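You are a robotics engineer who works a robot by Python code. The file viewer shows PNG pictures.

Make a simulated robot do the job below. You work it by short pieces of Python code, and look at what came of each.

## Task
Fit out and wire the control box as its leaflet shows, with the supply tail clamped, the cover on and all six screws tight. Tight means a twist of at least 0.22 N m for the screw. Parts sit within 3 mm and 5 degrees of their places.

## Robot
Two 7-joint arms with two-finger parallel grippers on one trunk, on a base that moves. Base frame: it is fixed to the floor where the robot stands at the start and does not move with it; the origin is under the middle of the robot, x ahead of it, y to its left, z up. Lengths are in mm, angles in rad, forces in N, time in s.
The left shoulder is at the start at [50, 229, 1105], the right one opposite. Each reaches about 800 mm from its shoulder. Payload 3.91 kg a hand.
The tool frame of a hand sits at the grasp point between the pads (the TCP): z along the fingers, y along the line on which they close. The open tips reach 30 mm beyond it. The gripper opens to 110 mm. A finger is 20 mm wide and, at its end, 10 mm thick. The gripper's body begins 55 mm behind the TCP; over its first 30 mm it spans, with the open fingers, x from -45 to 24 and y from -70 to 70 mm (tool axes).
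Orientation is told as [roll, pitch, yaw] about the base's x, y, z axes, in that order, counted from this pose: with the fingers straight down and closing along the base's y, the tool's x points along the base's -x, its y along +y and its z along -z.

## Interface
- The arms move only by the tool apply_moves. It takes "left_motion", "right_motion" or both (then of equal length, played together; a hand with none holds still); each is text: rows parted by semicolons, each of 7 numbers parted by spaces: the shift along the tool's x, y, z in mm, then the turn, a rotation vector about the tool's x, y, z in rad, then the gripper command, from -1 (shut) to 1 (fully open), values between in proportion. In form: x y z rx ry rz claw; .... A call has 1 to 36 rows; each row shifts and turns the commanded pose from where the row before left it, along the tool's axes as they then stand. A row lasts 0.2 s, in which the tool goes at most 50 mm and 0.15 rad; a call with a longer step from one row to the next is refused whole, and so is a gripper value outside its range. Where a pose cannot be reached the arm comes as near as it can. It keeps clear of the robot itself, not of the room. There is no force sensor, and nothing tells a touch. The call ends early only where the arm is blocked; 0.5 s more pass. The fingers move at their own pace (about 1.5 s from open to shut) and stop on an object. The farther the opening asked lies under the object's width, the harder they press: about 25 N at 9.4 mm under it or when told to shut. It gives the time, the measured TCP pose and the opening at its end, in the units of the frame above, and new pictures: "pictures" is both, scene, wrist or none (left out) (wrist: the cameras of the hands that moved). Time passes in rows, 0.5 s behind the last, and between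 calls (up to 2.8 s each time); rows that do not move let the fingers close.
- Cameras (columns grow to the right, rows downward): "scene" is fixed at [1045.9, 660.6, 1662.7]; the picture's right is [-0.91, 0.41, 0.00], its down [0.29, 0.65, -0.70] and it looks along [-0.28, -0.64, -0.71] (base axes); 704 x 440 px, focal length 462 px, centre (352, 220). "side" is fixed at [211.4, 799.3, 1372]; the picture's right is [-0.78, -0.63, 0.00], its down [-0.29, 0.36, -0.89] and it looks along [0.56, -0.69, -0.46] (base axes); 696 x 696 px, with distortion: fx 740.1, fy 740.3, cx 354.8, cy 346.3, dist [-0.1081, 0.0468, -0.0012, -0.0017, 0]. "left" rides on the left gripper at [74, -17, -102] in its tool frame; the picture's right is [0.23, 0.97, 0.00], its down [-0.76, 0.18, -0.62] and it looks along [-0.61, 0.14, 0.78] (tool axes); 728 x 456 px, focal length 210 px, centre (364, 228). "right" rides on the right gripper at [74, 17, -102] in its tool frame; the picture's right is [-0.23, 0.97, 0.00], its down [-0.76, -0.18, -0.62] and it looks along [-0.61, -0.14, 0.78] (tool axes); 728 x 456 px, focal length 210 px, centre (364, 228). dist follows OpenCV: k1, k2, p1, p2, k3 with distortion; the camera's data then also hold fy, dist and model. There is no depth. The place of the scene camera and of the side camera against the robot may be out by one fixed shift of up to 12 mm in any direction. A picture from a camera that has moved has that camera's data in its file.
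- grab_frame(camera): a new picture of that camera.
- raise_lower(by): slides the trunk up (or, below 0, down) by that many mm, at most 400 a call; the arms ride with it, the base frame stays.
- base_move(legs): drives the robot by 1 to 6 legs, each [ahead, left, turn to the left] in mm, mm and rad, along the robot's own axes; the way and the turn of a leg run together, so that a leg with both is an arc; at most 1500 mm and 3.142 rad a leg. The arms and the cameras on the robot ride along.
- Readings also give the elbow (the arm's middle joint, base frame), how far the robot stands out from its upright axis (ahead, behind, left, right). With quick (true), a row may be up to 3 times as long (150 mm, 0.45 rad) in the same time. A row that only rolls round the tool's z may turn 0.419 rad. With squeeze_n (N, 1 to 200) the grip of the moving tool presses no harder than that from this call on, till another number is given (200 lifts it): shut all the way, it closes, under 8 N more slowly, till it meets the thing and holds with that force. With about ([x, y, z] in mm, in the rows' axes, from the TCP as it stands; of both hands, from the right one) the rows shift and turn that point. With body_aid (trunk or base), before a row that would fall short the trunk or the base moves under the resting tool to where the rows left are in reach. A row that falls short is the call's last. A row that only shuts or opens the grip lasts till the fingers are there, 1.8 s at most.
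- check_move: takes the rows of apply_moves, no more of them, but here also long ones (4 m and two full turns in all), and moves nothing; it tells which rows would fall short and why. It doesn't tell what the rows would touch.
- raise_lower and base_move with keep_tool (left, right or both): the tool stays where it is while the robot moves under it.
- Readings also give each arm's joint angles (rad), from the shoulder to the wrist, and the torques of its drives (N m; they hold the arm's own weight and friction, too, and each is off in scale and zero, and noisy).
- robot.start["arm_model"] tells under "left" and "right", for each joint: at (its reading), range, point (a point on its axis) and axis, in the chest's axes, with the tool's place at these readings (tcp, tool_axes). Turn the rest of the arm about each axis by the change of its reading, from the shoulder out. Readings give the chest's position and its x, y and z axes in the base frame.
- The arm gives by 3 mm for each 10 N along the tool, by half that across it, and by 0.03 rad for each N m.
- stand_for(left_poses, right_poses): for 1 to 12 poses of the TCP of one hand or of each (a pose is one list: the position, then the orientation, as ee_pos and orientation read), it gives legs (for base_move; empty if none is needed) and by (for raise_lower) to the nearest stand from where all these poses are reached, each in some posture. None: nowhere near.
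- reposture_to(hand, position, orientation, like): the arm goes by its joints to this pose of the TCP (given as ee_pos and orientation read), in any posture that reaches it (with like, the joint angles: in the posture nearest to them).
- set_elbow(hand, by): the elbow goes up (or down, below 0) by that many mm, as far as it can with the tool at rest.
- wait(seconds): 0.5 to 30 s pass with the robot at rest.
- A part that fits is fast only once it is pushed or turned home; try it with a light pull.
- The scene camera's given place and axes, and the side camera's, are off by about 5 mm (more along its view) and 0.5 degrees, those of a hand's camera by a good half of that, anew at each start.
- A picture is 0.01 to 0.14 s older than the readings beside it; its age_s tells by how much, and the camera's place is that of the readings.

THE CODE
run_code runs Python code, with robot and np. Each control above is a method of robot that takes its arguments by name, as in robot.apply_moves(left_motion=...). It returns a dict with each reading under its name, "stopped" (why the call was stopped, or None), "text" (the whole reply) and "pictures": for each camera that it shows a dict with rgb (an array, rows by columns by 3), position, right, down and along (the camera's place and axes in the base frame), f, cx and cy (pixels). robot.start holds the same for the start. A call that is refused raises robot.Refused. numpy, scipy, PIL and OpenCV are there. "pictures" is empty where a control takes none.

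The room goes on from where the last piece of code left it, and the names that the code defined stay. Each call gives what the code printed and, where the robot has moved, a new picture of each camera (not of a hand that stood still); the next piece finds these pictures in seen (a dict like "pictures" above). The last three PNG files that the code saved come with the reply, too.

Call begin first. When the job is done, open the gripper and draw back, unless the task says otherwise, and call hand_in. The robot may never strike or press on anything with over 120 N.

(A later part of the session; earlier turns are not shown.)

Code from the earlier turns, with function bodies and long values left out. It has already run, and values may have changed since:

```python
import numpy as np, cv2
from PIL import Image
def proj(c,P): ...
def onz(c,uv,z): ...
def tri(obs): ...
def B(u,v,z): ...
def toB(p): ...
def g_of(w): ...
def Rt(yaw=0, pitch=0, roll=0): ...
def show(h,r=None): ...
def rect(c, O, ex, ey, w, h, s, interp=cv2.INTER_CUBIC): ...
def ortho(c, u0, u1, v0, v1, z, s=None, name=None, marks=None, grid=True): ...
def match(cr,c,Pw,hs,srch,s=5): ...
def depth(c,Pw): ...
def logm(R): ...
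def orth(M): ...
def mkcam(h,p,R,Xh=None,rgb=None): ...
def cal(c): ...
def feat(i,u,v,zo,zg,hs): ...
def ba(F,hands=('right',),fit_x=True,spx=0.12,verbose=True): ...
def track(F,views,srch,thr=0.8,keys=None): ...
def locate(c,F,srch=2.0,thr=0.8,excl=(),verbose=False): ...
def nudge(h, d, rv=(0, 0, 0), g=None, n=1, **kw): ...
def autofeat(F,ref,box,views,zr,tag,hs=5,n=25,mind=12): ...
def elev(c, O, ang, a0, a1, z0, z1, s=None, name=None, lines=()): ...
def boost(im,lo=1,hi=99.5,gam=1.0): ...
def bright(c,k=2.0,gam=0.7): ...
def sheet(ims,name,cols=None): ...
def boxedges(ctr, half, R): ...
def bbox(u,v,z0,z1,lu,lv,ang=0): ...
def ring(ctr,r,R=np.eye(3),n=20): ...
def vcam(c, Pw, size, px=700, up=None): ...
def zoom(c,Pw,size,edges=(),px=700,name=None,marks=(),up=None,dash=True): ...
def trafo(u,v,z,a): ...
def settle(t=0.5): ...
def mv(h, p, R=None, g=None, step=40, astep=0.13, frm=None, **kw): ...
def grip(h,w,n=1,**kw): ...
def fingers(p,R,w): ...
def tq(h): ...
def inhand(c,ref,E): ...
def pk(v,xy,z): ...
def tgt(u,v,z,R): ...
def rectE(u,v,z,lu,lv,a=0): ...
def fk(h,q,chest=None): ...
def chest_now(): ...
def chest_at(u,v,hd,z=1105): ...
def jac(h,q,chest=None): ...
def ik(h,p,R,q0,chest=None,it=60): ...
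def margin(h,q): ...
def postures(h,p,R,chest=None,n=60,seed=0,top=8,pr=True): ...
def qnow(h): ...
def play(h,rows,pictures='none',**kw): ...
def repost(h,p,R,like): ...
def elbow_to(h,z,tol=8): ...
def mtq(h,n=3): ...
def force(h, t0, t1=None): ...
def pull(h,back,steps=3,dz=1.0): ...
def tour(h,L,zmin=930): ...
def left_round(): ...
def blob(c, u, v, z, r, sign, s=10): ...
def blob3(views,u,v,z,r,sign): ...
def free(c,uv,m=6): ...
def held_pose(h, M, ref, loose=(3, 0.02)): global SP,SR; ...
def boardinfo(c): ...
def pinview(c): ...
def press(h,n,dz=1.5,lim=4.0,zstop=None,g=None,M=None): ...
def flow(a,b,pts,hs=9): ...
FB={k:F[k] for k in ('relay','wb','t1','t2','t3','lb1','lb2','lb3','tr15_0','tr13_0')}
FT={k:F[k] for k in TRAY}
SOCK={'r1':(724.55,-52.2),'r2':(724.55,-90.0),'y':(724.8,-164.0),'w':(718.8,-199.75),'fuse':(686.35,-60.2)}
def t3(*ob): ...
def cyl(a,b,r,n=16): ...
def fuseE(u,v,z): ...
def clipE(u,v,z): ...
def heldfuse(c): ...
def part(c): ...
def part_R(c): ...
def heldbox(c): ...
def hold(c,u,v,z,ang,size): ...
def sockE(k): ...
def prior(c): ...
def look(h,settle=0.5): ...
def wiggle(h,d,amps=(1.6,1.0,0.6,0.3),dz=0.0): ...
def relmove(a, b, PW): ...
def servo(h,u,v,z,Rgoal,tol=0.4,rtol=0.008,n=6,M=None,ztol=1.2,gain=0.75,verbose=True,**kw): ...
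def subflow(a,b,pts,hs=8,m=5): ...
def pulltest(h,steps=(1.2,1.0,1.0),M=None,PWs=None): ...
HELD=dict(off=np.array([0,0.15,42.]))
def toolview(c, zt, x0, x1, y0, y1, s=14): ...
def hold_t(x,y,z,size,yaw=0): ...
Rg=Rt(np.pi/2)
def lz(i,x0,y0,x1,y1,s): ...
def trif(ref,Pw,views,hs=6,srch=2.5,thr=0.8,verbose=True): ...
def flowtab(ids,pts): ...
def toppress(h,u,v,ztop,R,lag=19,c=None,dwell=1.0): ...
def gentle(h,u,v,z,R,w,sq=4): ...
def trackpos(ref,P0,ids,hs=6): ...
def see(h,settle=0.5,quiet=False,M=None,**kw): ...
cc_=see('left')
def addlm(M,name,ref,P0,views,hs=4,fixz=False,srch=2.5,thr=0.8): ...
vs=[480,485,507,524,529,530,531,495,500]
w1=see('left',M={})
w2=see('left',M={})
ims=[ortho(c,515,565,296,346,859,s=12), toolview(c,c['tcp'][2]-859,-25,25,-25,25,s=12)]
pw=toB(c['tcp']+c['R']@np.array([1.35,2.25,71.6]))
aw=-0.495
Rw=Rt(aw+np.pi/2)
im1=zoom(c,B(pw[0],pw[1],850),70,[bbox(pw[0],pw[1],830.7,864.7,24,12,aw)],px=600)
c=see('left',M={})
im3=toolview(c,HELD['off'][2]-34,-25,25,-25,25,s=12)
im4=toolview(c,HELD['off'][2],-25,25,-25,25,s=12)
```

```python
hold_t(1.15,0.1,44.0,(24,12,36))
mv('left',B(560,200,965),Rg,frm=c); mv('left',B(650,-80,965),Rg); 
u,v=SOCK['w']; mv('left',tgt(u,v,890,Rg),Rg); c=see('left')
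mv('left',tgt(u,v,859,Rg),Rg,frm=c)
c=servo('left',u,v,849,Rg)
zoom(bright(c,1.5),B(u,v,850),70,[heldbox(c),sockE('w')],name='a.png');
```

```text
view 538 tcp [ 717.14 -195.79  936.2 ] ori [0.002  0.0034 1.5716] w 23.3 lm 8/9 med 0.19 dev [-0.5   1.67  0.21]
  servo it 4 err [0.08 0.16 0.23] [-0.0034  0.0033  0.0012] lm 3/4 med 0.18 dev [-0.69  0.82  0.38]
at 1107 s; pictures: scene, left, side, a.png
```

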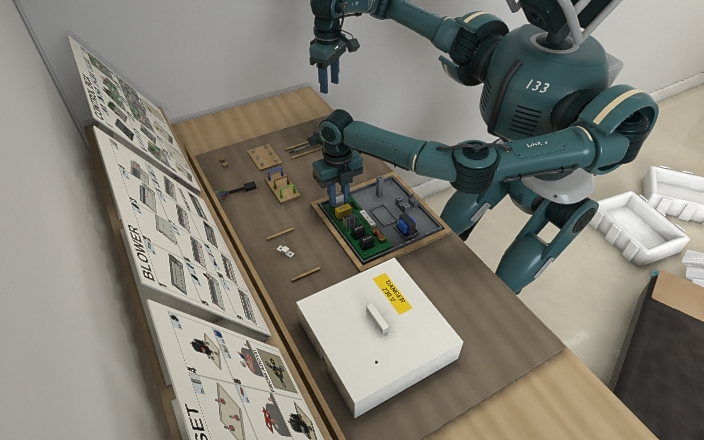

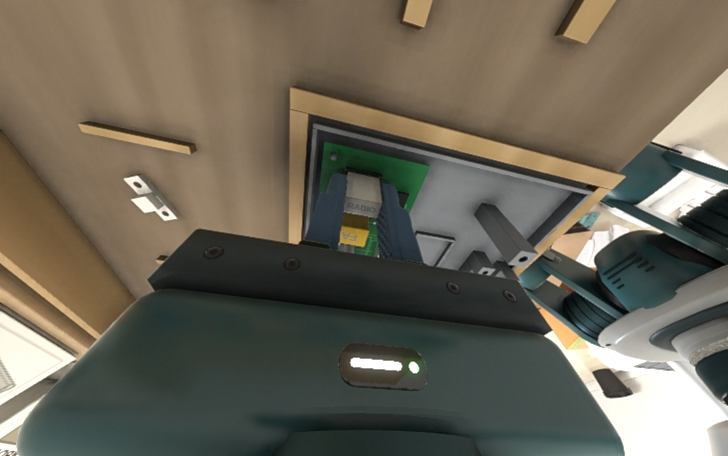

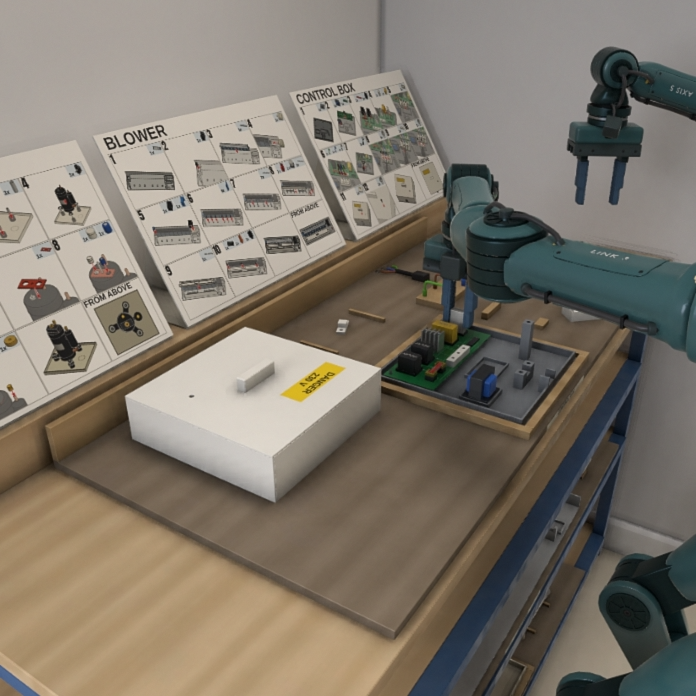

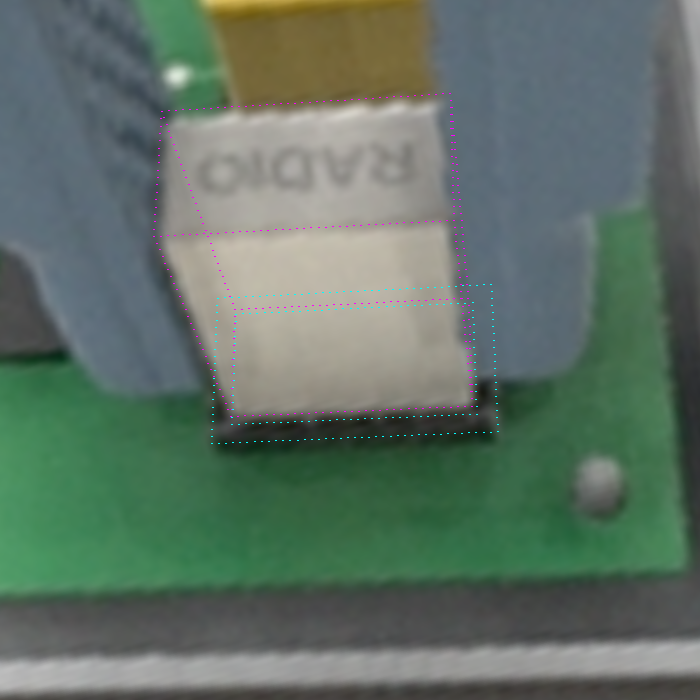

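```python
c=press('left',10,dz=1.4,lim=2.5)
zoom(bright(c,1.5),B(u,v,850),70,[heldbox(c),sockE('w')],name='a.png');
```

```text
cmd -1.4 lag -0.5 part [ 718.92 -199.41  846.91] ori [-0.004 -0.003  1.572] F [-4.   4.1  2.3] w 23.3
cmd -2.8 lag 0.1 part [ 718.96 -199.72  846.1 ] ori [-0.003 -0.004  1.57 ] F [-2.   2.1  1.3] w 23.3
cmd -4.2 lag 0.0 part [ 718.96 -199.77  844.62] ori [-0.002 -0.004  1.57 ] F [-3.1  3.4  1. ] w 23.3
cmd -5.6 lag 1.3 part [ 718.79 -200.14  844.47] ori [-0.001 -0.002  1.571] F [-1.9  3.2  6.6] w 23.3
cmd -7.0 lag 2.9 part [ 718.8  -200.08  844.74] ori [-0.    -0.002  1.57 ] F [-1.6  1.4  6.7] w 23.3
at 1113 s; pictures: scene, left, side, a.png
```

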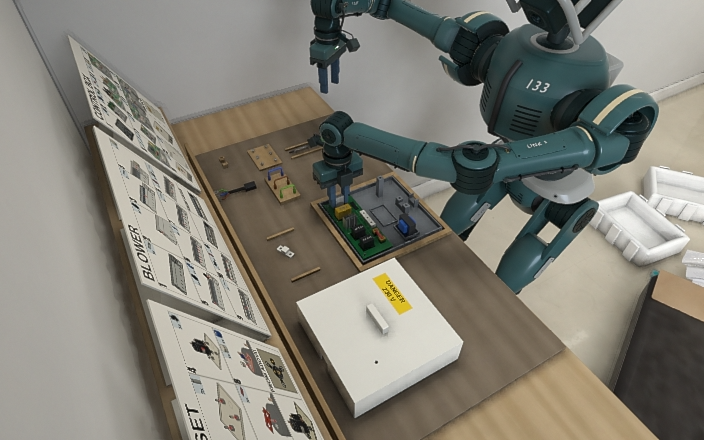

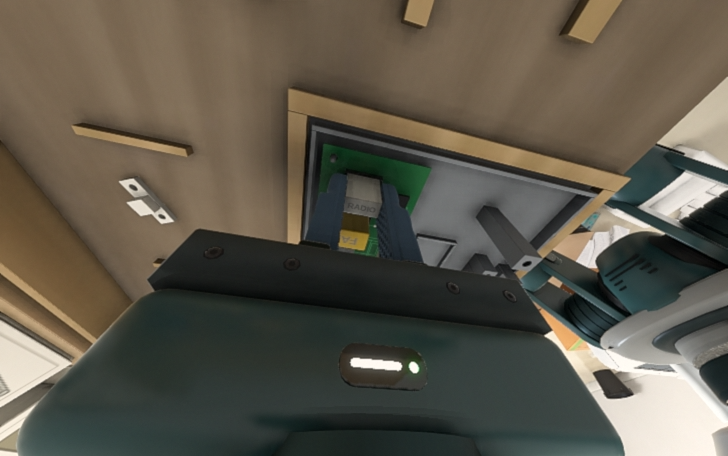

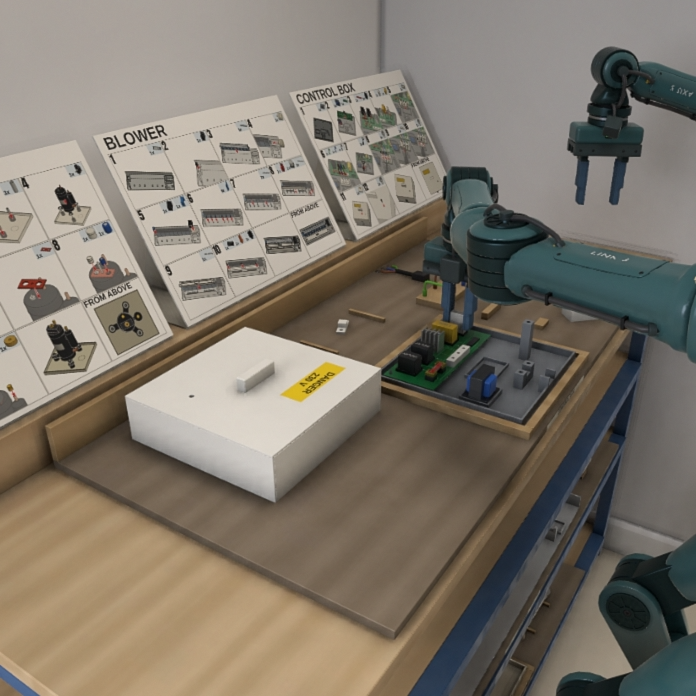

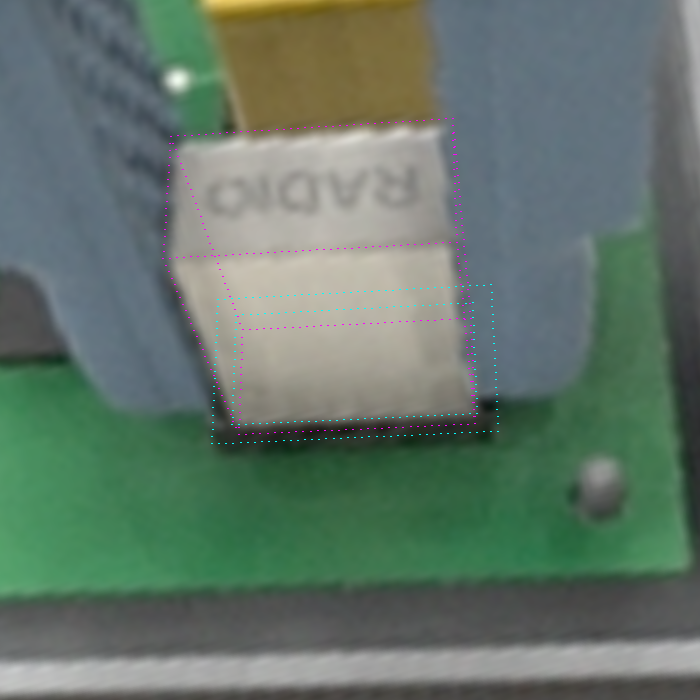

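```python
nudge('left',(0,0,2.2)); grip('left',32,squeeze_n=200); c=see('left')
mv('left',B(u,v,925),Rg,frm=c); cw0=see('left')
c=toppress('left',u,v,879,Rg,lag=19)
mv('left',B(u-5,v-5,930),Rg,g=g_of(43),frm=c); ca=see('left')
mv('left',B(715,-180,935),Rt(0.2),frm=ca); cb=see('left')
mv('left',B(690,-150,940),Rt(-0.6),frm=cb); cc_=see('left')
trif(ca['id'],B(u,v,878.5),[cb['id'],cc_['id']],hs=5,srch=3)
trif(cb['id'],B(724.8,-164,871),[ca['id'],cc_['id'],531,530],hs=5,srch=3)
sheet([ortho(bright(x,1.3),695,750,-220,-150,878.5,s=8) for x in (ca,cb,cc_)],'a.png',cols=2)
```

```text
view 550 tcp [ 718.78 -198.99  887.71] ori [-0.0014 -0.0011  1.5705] w 32.5 lm 4/5 med 0.23 dev [-0.37  1.96  0.47]
view 551 tcp [ 717.96 -199.55  923.9 ] ori [-0.0019 -0.0027  1.571 ] w 32.5 lm 7/8 med 0.28 dev [-0.86  1.39 -0.24]
  pressed: tip-31.8 at [ 718.48 -200.45  879.44] F [-3.8  3.2 37.8]
view 556 tcp [ 714.09 -204.71  929.05] ori [0.0021 0.0037 1.5723] w 43.5 lm 9/12 med 0.14 dev [-1.54  0.9  -0.09]
view 557 tcp [ 714.41 -180.72  934.  ] ori [ 0.0004 -0.0003  0.1962] w 43.5 lm 18/20 med 0.09 dev [-0.74  1.01  0.19]
view 558 tcp [ 690.56 -149.57  940.76] ori [ 0.0001 -0.0004 -0.5987] w 43.5 lm 19/20 med 0.12 dev [-0.82  1.25  0.07]
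too few
[ 724.79 -164.    871.08] [557, 556, 558, 531, 530] [0.03 0.06 0.05 0.09 0.04]
at 1131 s; pictures: scene, left, side, a.png
```

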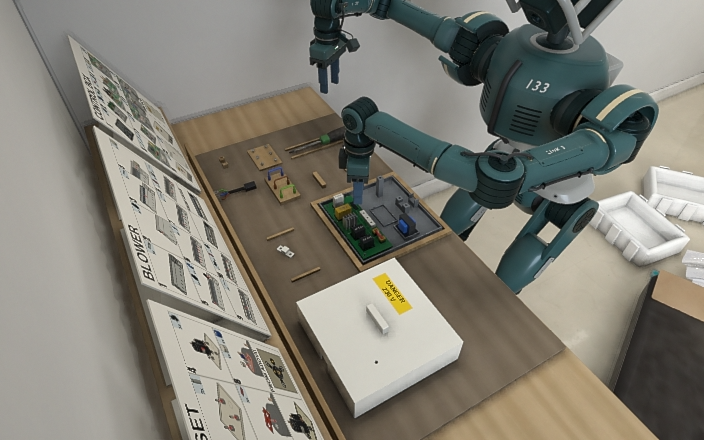

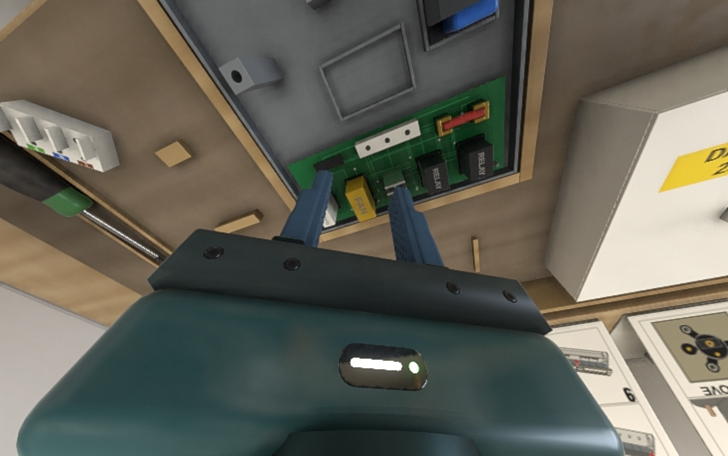

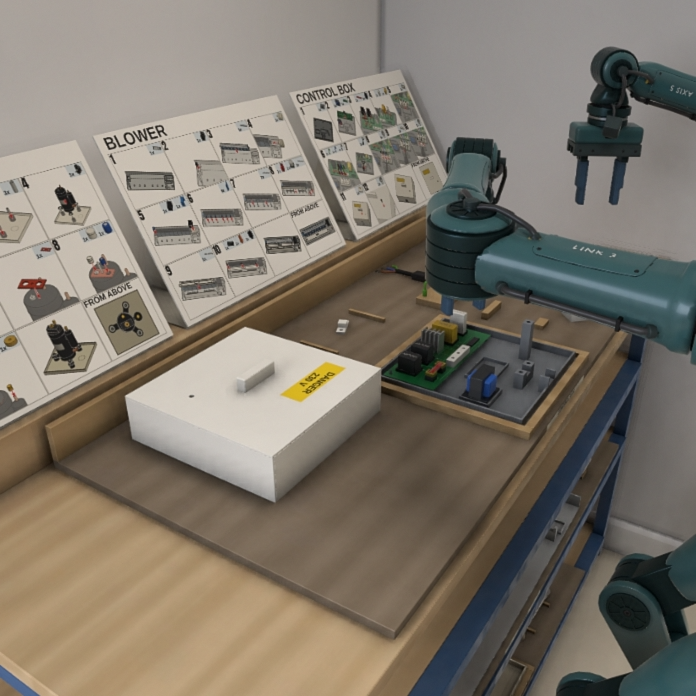

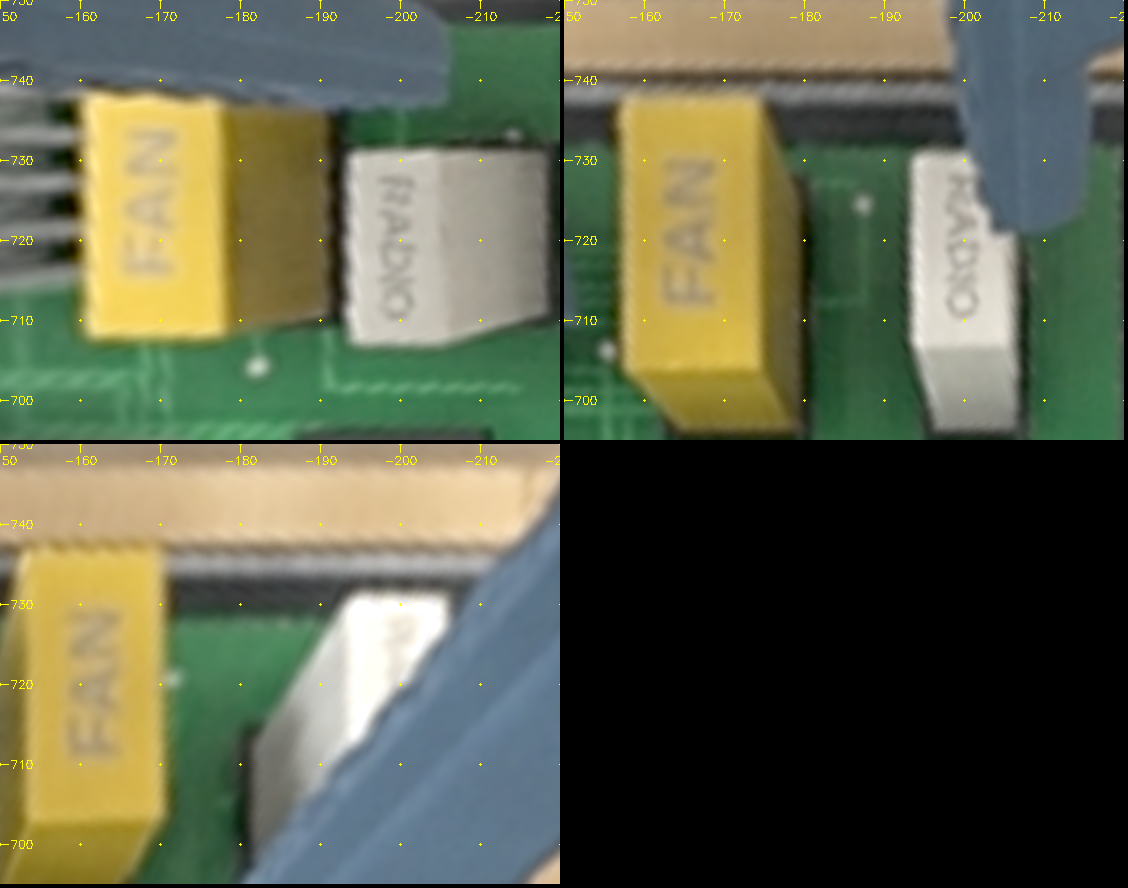

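```python
addlm(FT,'fan',557,(724.8,-164,871.08),[556,558,531,530],hs=6)
addlm(FT,'rel1',558,(724.5,-89.5,868.1),[557,531,530,500,495],hs=6)
addlm(FT,'rel2',558,(724.5,-52.2,868.1),[557,531,530,500,495],hs=6)
mv('left',B(640,20,1000),Rt(0.3),frm=cc_); mv('left',B(600,150,1060),Rt(0.3)); show('left')
print({k:toB(f['P']).round(1).tolist() for k,f in FB.items() if not f.get('dead')})
at=-np.pi/4
mv('right',B(600,-420,940),Rt(at),g=g_of(70)); t1_=see('right',M=FB)
mv('right',B(600,-415,905),Rt(at),frm=t1_); t2_=see('right',M=FB)
mv('right',B(565,-425,905),Rt(at-np.pi/2),frm=t2_); t3_=see('right',M=FB)
sheet([ortho(x,535,625,-445,-355,849,s=7.5) for x in (t2_,t3_)],'a.png')
```

```text
fan [ 724.81 -163.98  871.08] [557, 556, 558, 531, 530] [0.02 0.08 0.06 0.11 0.05]
rel1 [724.46 -89.51 868.18] [558, 557] [0.01 0.01]
rel2 [724.27 -52.29 868.48] [558, 557, 500, 495] [0.06 0.09 0.11 0.06]
left uvz [ 603.9  148.5 1060. ] ori [-0.002 -0.001  0.3  ] w 43.5 q [ 1.86  0.97 -1.42  1.95 -1.26  1.87 -1.8 ] el [ 444.  383. 1156.] t 1134.7 stop None
{'wb': [713.2, -296.6, 843.7], 't1': [583.6, -381.2, 848.7], 't2': [570.7, -393.9, 848.8], 't3': [557.8, -406.3, 849.3], 'lb1': [599.5, -397.5, 849.2], 'lb2': [586.6, -410.4, 849.2], 'lb3': [574.2, -422.7, 849.2], 'tr15_0': [533.8, -236.3, 843.1], 'tr13_0': [762.2, -236.3, 843.1]}
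view 559 tcp [ 599.49 -419.38  941.7 ] ori [ 0.002   0.0017 -0.7898] w 69.8 lm 8/8 med 0.06 dev [-0.51  1.3   0.29]
view 560 tcp [ 599.88 -415.33  904.86] ori [ 0.0021  0.002  -0.7812] w 69.8 lm 7/7 med 0.07 dev [-0.24  0.33  0.8 ]
view 561 tcp [ 565.61 -424.73  903.88] ori [ 0.0018  0.0025 -2.3593] w 69.8 lm 7/7 med 0.16 dev [0.04 0.18 0.22]
at 1142 s; pictures: scene, right, left, side, a.png
```

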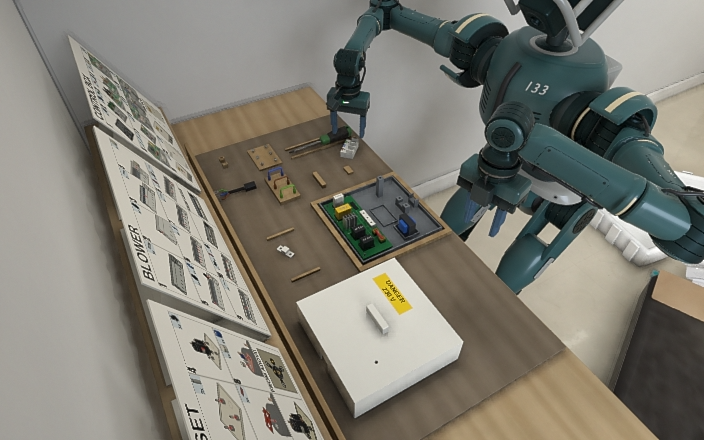

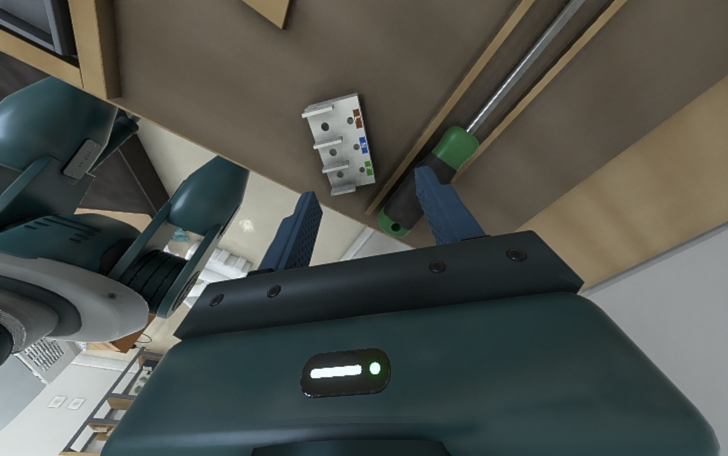

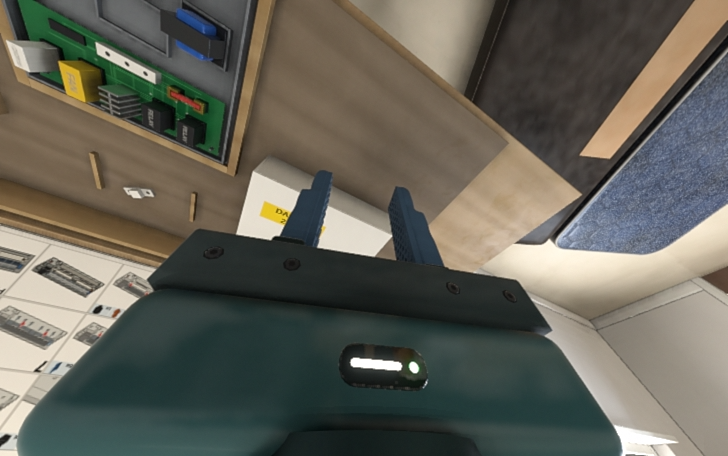

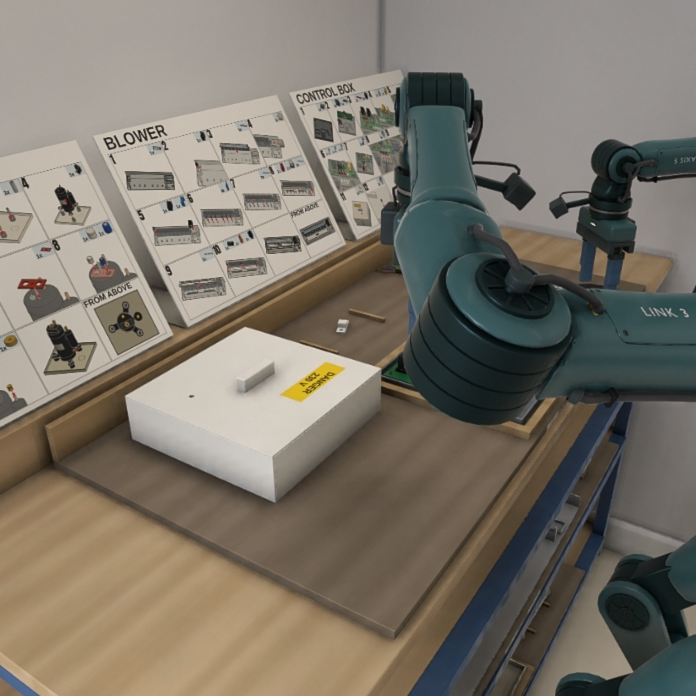

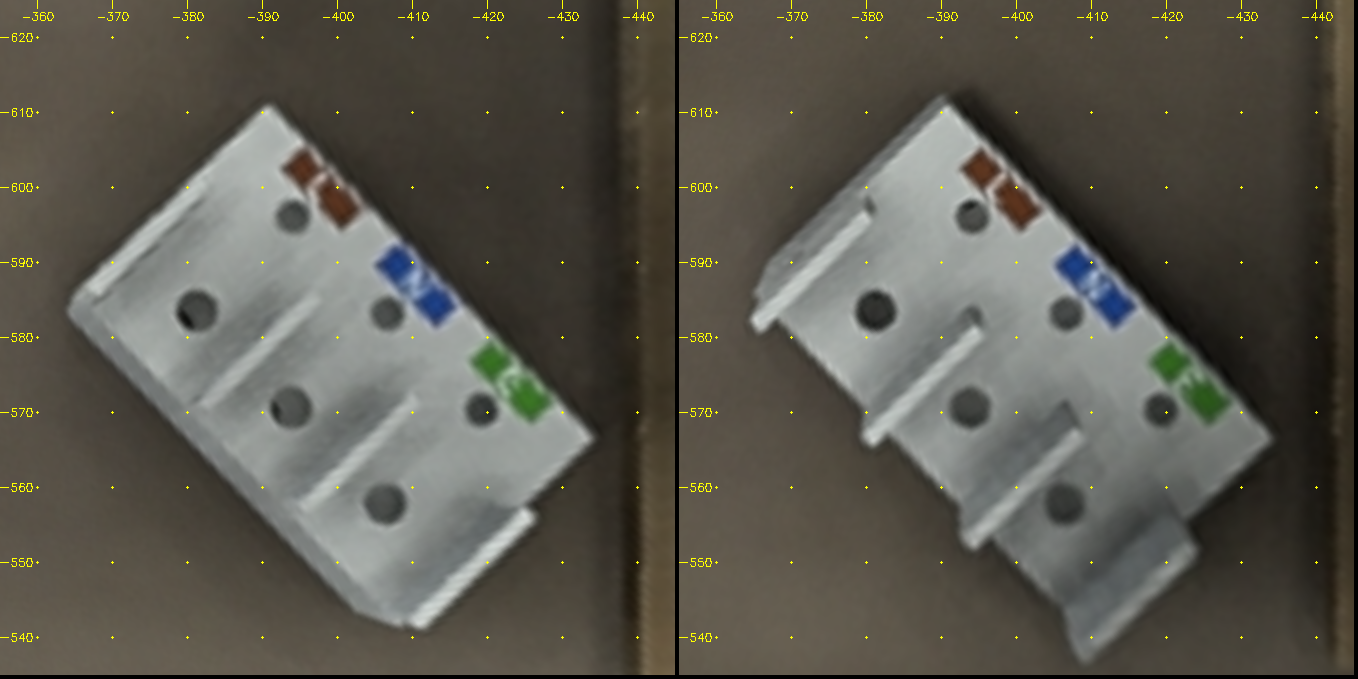

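```python
def rortho(c,O,ang,a0,a1,b0,b1,z,s=None,name=None,marks=()):
    ea=B(np.cos(ang),np.sin(ang),0); eb=B(-np.sin(ang),np.cos(ang),0)
    if s is None: s=min(1400/(b1-b0),1100/(a1-a0))
    im=rect(c,B(O[0],O[1],z)+ea*a1+eb*b1,-eb,-ea,b1-b0,a1-a0,s).copy()
    st=5 if s>=8 else 10
    for b in range(int(-(-b0//st)*st),int(b1)+1,st):
        x=int((b1-b)*s); cv2.putText(im,str(b),(x-10,12),0,0.38,(255,255,0),1)
        for a in range(int(-(-a0//st)*st),int(a1)+1,st): cv2.circle(im,(x,int((a1-a)*s)),1,(255,255,0),-1)
    for a in range(int(-(-a0//st)*st),int(a1)+1,st): cv2.putText(im,str(a),(2,int((a1-a)*s)+4),0,0.38,(255,255,0),1)
    for m in marks: cv2.drawMarker(im,(int(round((b1-m[1])*s-.5)),int(round((a1-m[0])*s-.5))),(255,0,255),cv2.MARKER_CROSS,11,1)
    if name: Image.fromarray(im).save(name)
    return im
mv('right',B(600,-385,905),Rt(at+np.pi/2-0.3),frm=t3_) if False else None
vs=[559,560,561]
for nm,P0 in dict(t1=(583.6,-381.2,849),t2=(570.7,-393.9,849),t3=(557.8,-406.3,849),k1=(596.2,-394,849),k2=(583.2,-406.7,849),k3=(570.3,-419.2,849)).items():
    print(nm,end=' '); trif(560,B(*P0),vs+[2,3,4,6,7],hs=3.5)
at=-0.799; Ot=(570.7,-393.9)
sheet([rortho(x,Ot,at,-16,32,-36,36,z,s=9.5) for z in (849.1,858) for x in (t2_,t3_)],'a.png',cols=2)
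```

```text
t1 [ 583.64 -381.26  848.56] [560, 559, 561, 3, 4, 6, 7] [0.03 0.06 0.16 0.07 0.11 0.11 0.21]
t2 [ 570.71 -393.93  849.  ] [560, 559, 561, 3, 4, 6, 7] [0.03 0.04 0.09 0.07 0.01 0.05 0.02]
t3 [ 557.75 -406.2   849.39] [560, 559, 561, 3, 4, 6, 7] [0.06 0.02 0.09 0.04 0.05 0.14 0.1 ]
k1 [ 596.14 -393.93  849.14] [560, 559, 561, 3, 4, 6, 7] [0.04 0.07 0.1  0.09 0.1  0.12 0.06]
k2 [ 583.15 -406.61  849.16] [560, 559, 561, 3, 4, 6, 7] [0.04 0.06 0.04 0.04 0.07 0.04 0.08]
k3 [ 570.24 -419.17  849.13] [560, 559, 561, 3, 4, 6, 7] [0.06 0.04 0.07 0.05 0.08 0.09 0.09]
at 1142 s; pictures: a.png
```

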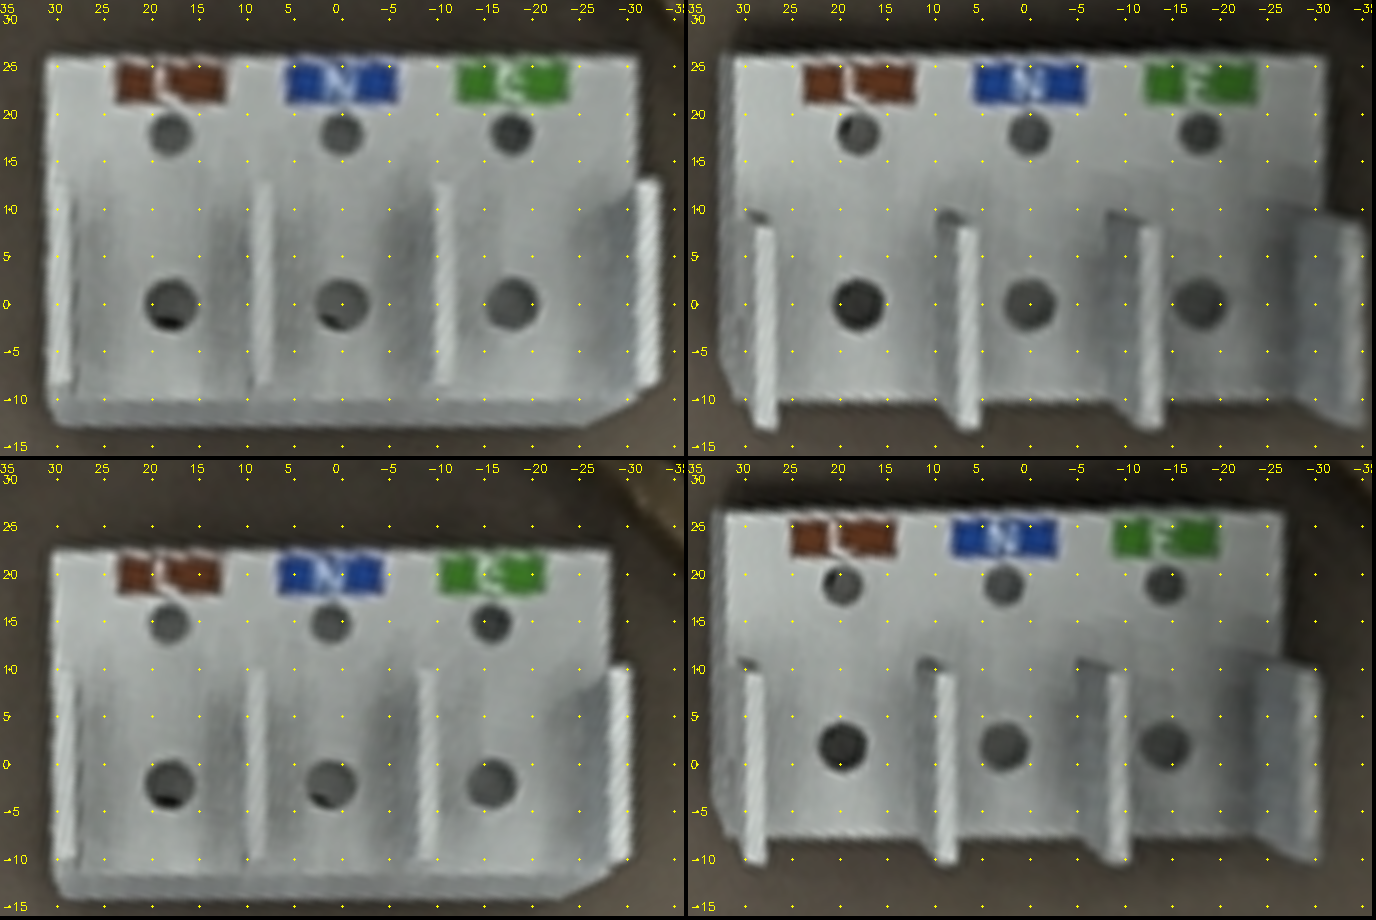

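```python
at=-0.7975
ct=np.array(Ot)+8*np.array([np.cos(at),np.sin(at)]); print(ct)
Rtb=Rt(at-np.pi/2)
mv('right',B(ct[0],ct[1],895),Rtb,g=g_of(48),frm=t3_); c=see('right',M=FB)
mv('right',B(ct[0],ct[1],870.8),Rtb,frm=c); c=see('right',M=FB)
im1=zoom(c,B(ct[0],ct[1],845),90,[bbox(ct[0],ct[1],831.1,849.1,36,62,at)],px=600)
print(grip('right',0,squeeze_n=20)); settle(); c=see('right',M=FB)
hold(c,ct[0],ct[1],831.1,at,(36,62,18)); print(HELD)
nudge('right',(0,0,40),n=3); c=see('right',M={})
im3=toolview(c,HELD['off'][2]-18,-36,36,-25,25,s=10)
sheet([im1,im3],'a.png',cols=2)
sheet([ortho(bright(cal(i),1.5),610,660,-160,-85,841.3,s=9) for i in (558,531,500,495)],'b.png',cols=2)
```

```text
[ 576.28798336 -399.62489667]
view 562 tcp [ 575.88 -398.77  895.52] ori [ 0.0024 -0.0014 -2.3666] w 47.6 lm 6/6 med 0.09 dev [-0.69  1.08  1.12]
view 563 tcp [ 576.21 -399.56  869.88] ori [ 0.0029 -0.0019 -2.3675] w 47.6 lm 4/5 med 0.14 dev [-0.08  0.93  0.48]
35.8
view 564 tcp [ 576.21 -398.83  869.36] ori [ 0.0001 -0.0026 -2.3674] w 35.8 lm 1/2 med 0.54 dev [-0.24  2.19 -0.59]
{'off': array([-0.4036597 ,  0.61397548, 38.2598777 ]), 'Rp': array([[-0.00091235,  0.99999625, -0.0025822 ],
       [ 0.99999958,  0.00091267,  0.00012282],
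       [ 0.00012517, -0.00258208, -0.99999666]]), 'size': (36, 62, 18)}
view 565 tcp [ 576.63 -399.96  909.11] ori [ 0.0006 -0.0017 -2.367 ] w 35.8
at 1148 s; pictures: scene, right, side, a.png, b.png
```

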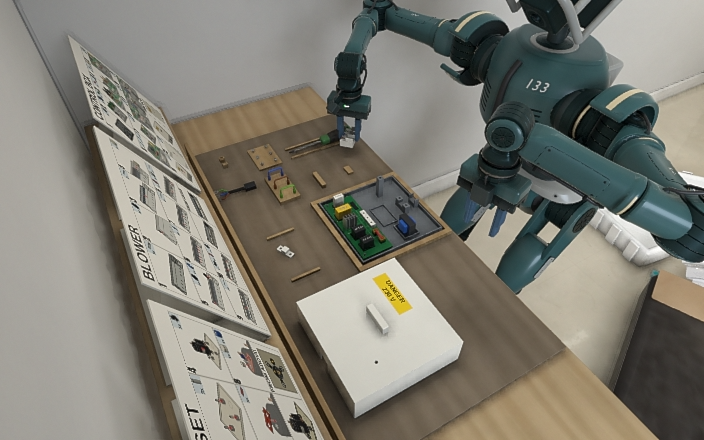

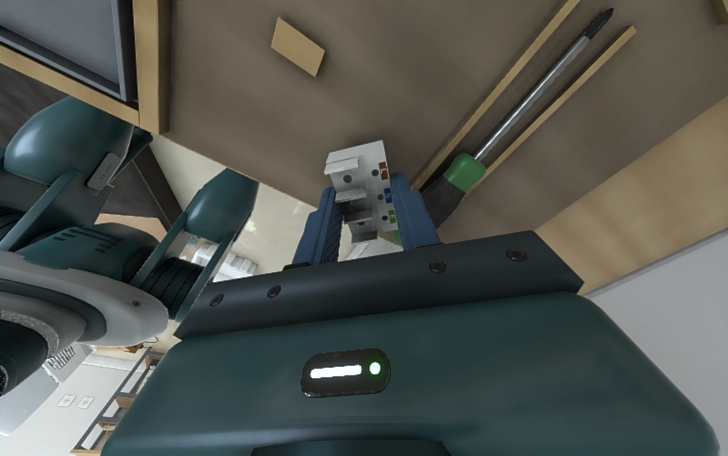

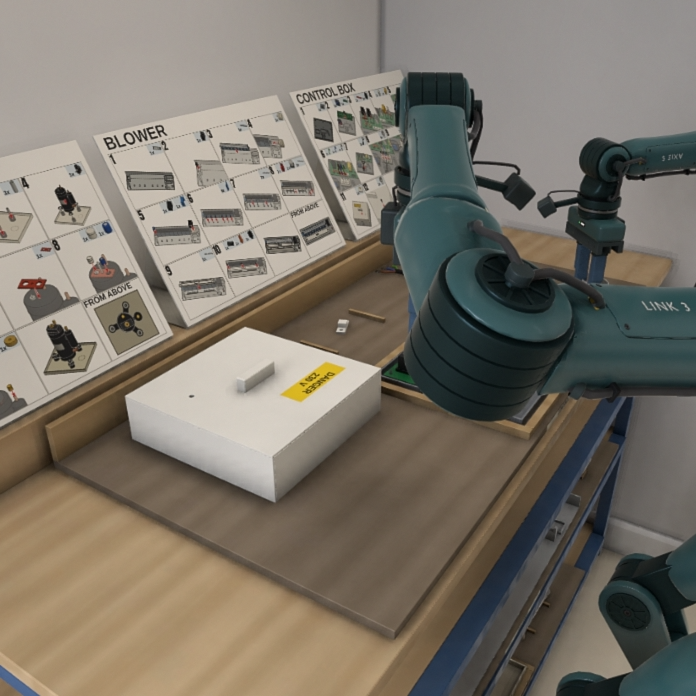

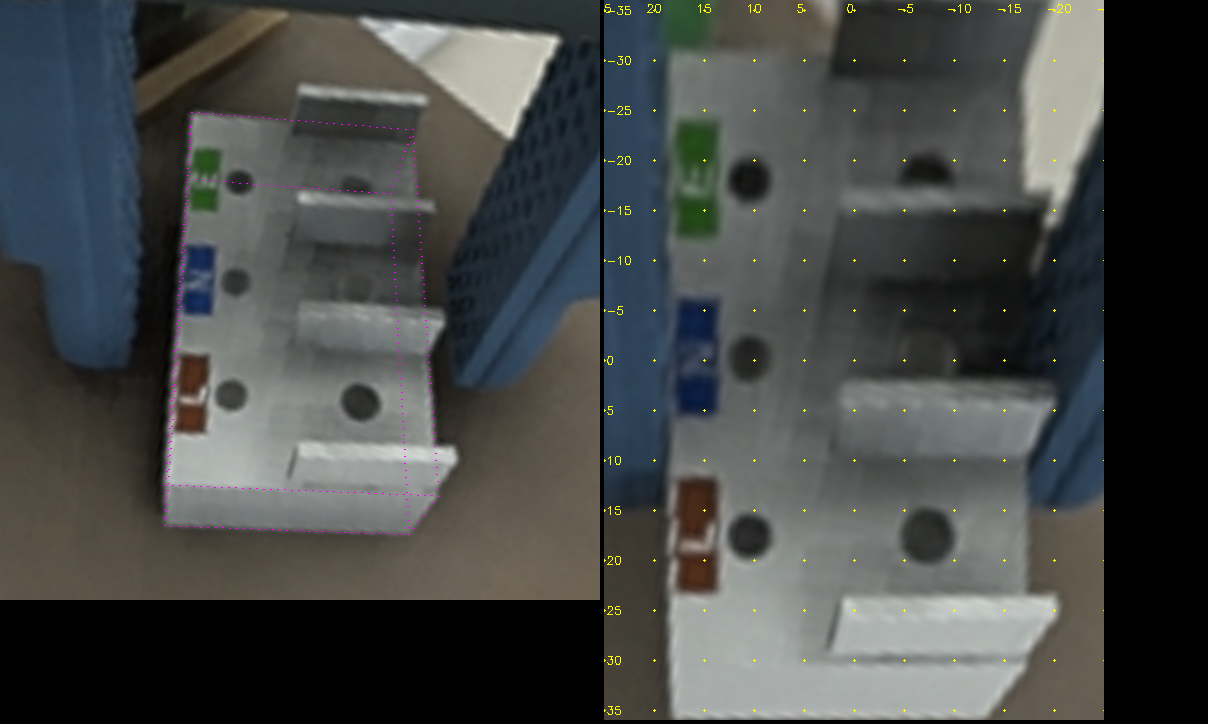

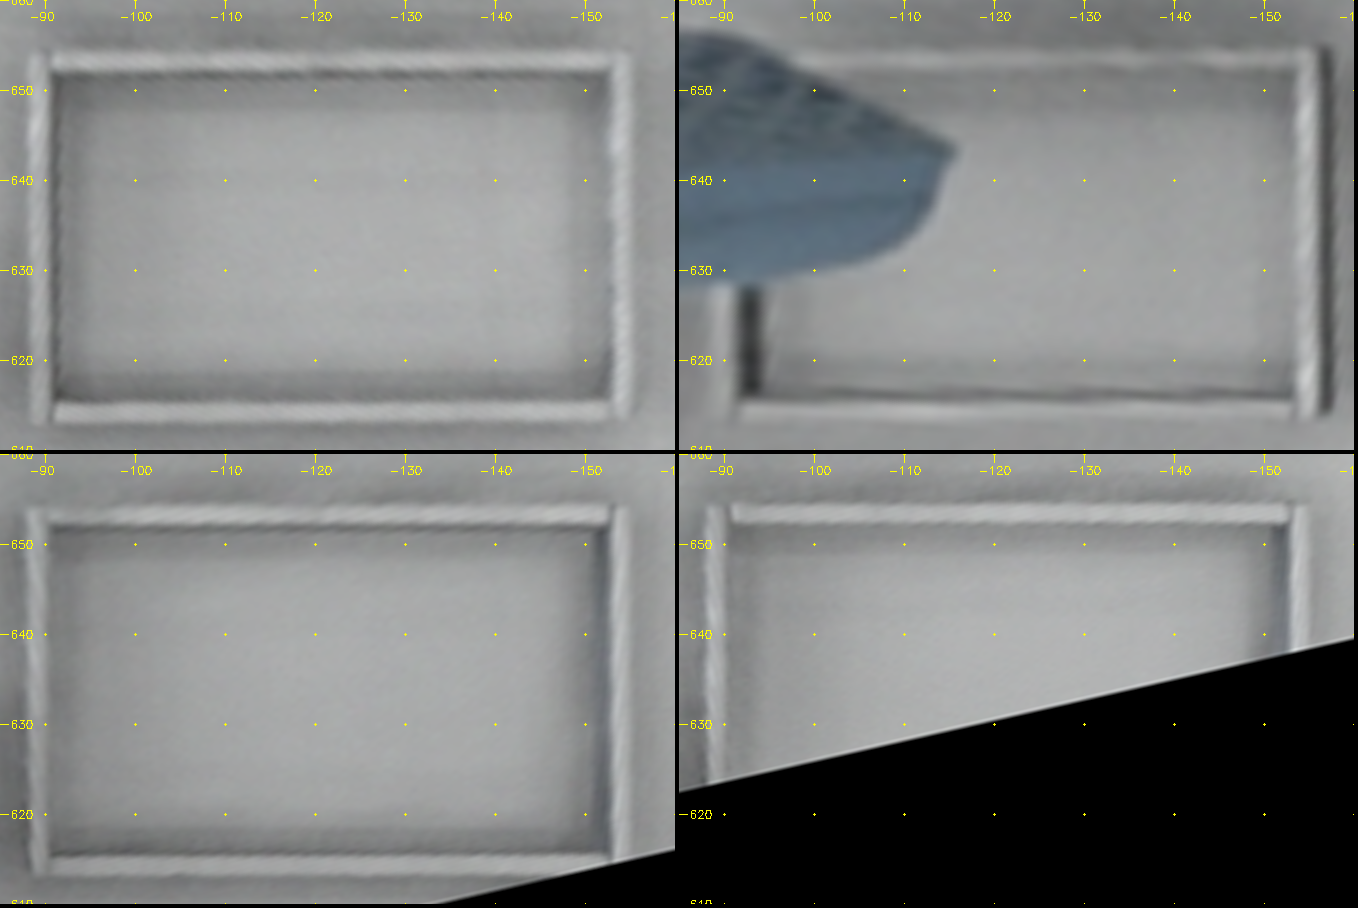

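```python
for k in ('t1','t2','t3','lb1','lb2','lb3'): FB[k]['dead']=True
HELD['off']=np.array([-0.6,0.45,38.9])
Rr=Rt(-np.pi/2); u,v=633.75,-121.7
mv('right',B(590,-380,965),Rt(-2.0),frm=c); mv('right',tgt(u,v,915,Rr),Rr); c=see('right')
for k in ('tr15_4','tr15_6','tr15_7','tr15_10'): FT[k]['dead']=True
mv('right',tgt(u,v,865,Rr),Rr,frm=c); c=see('right')
mv('right',tgt(u,v,853,Rr),Rr,frm=c)
c=servo('right',u,v,843.3,Rr,rtol=0.006)
tE=rectE(u,v,841.3,37,62.8)+rectE(u,v,841.3,41,66.8)
zoom(bright(c,1.3),B(u,v+10,845),100,[heldbox(c),tE],name='a.png',px=900); print(toB(part_R(c)[:,0]))
```

```text
view 566 tcp [ 633.15 -121.24  951.12] ori [-0.0005  0.0001 -1.5754] w 35.8 lm 14/14 med 0.06 dev [-0.53  2.27 -1.04]
view 567 tcp [ 632.81 -121.14  904.7 ] ori [-0.0011 -0.0011 -1.5664] w 35.8 lm 13/13 med 0.09 dev [-1.03  1.81 -0.52]
  servo it 5 err [-0.24 -0.17  0.42] [0.0001 0.0001 0.0042] lm 11/11 med 0.17 dev [0.46 1.31 0.03]
[ 0.99998717 -0.00506453 -0.00002025]
at 1161 s; pictures: scene, right, side, a.png
```

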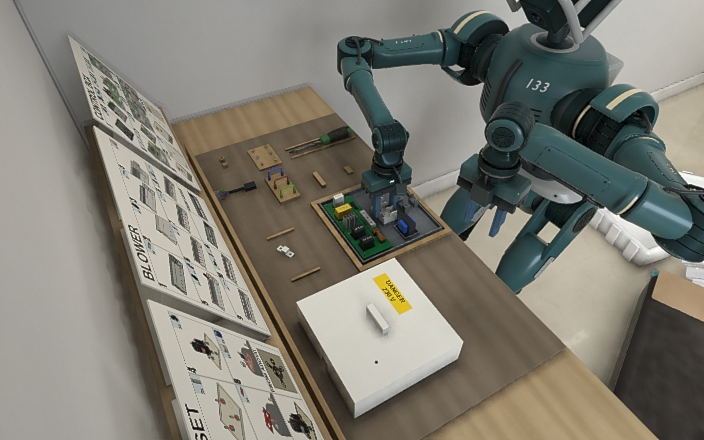

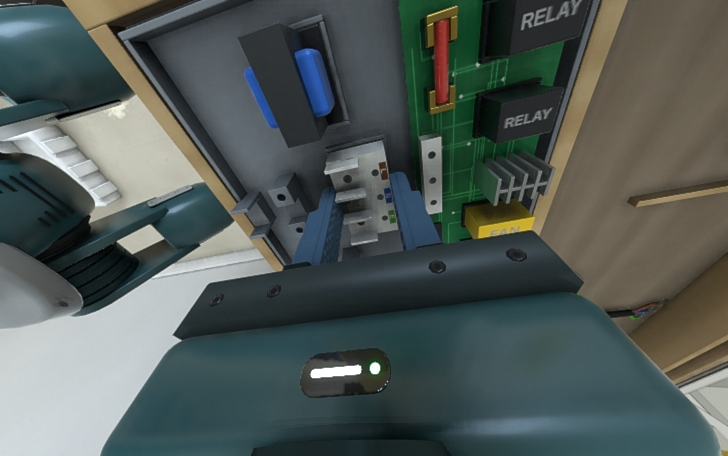

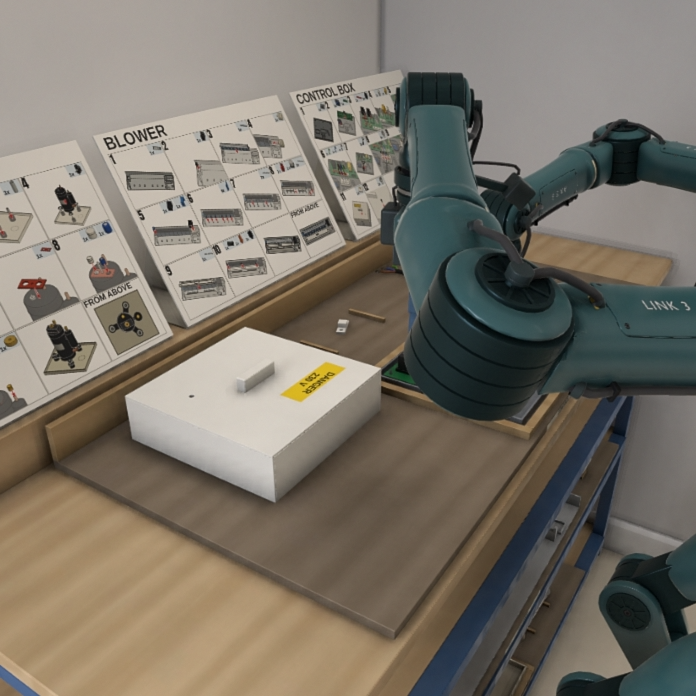

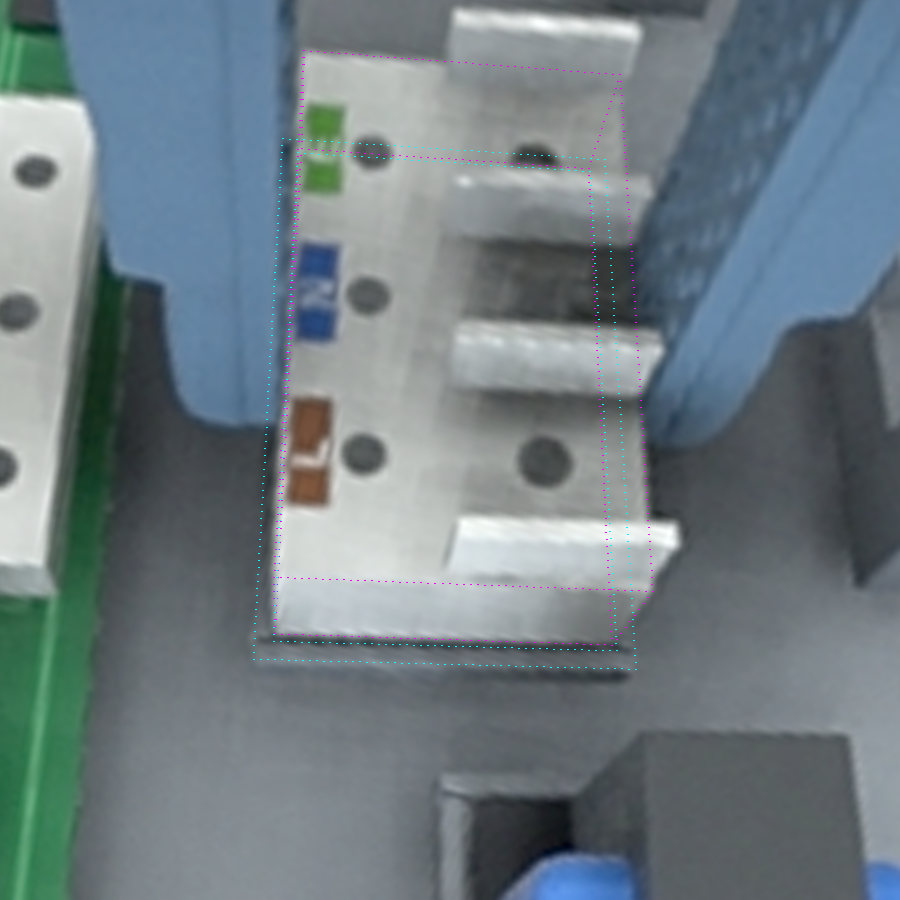

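```python
c=press('right',10,dz=1.4,lim=2.5)
zoom(bright(c,1.3),B(u,v+10,845),100,[heldbox(c),tE],name='a.png',px=900);
```

```text
cmd -1.4 lag -0.3 part [ 633.78 -121.92  841.22] ori [-0.001  0.    -1.575] F [ 0.9 -0.3 -0.6] w 35.8
cmd -2.8 lag 0.3 part [ 633.29 -122.41  840.42] ori [ 0.001 -0.001 -1.574] F [0.5 1.2 0.7] w 35.8
cmd -4.2 lag -0.5 part [ 633.39 -122.07  838.16] ori [ 0.003 -0.002 -1.572] F [ 3.5  0.9 -0. ] w 35.8
cmd -5.6 lag 0.8 part [ 633.4  -122.07  838.15] ori [ 0.003 -0.002 -1.572] F [ 2.9 -0.1  0.5] w 35.8
cmd -7.0 lag -0.2 part [ 633.48 -122.11  835.72] ori [ 0.    -0.    -1.573] F [ 1.9  1.6 -1.5] w 35.8
cmd -8.4 lag 0.9 part [ 633.78 -121.72  835.41] ori [ 0.001 -0.001 -1.574] F [ 4.2 -0.2  0.7] w 35.8
cmd -9.8 lag 2.3 part [ 633.79 -121.71  835.41] ori [ 0.    -0.001 -1.574] F [ 3.3 -1.   3.7] w 35.8
cmd -11.2 lag 3.7 part [ 633.79 -121.71  835.4 ] ori [ 0.001 -0.001 -1.574] F [ 2.6 -1.9  6.1] w 35.8
at 1170 s; pictures: scene, right, side, a.png
```

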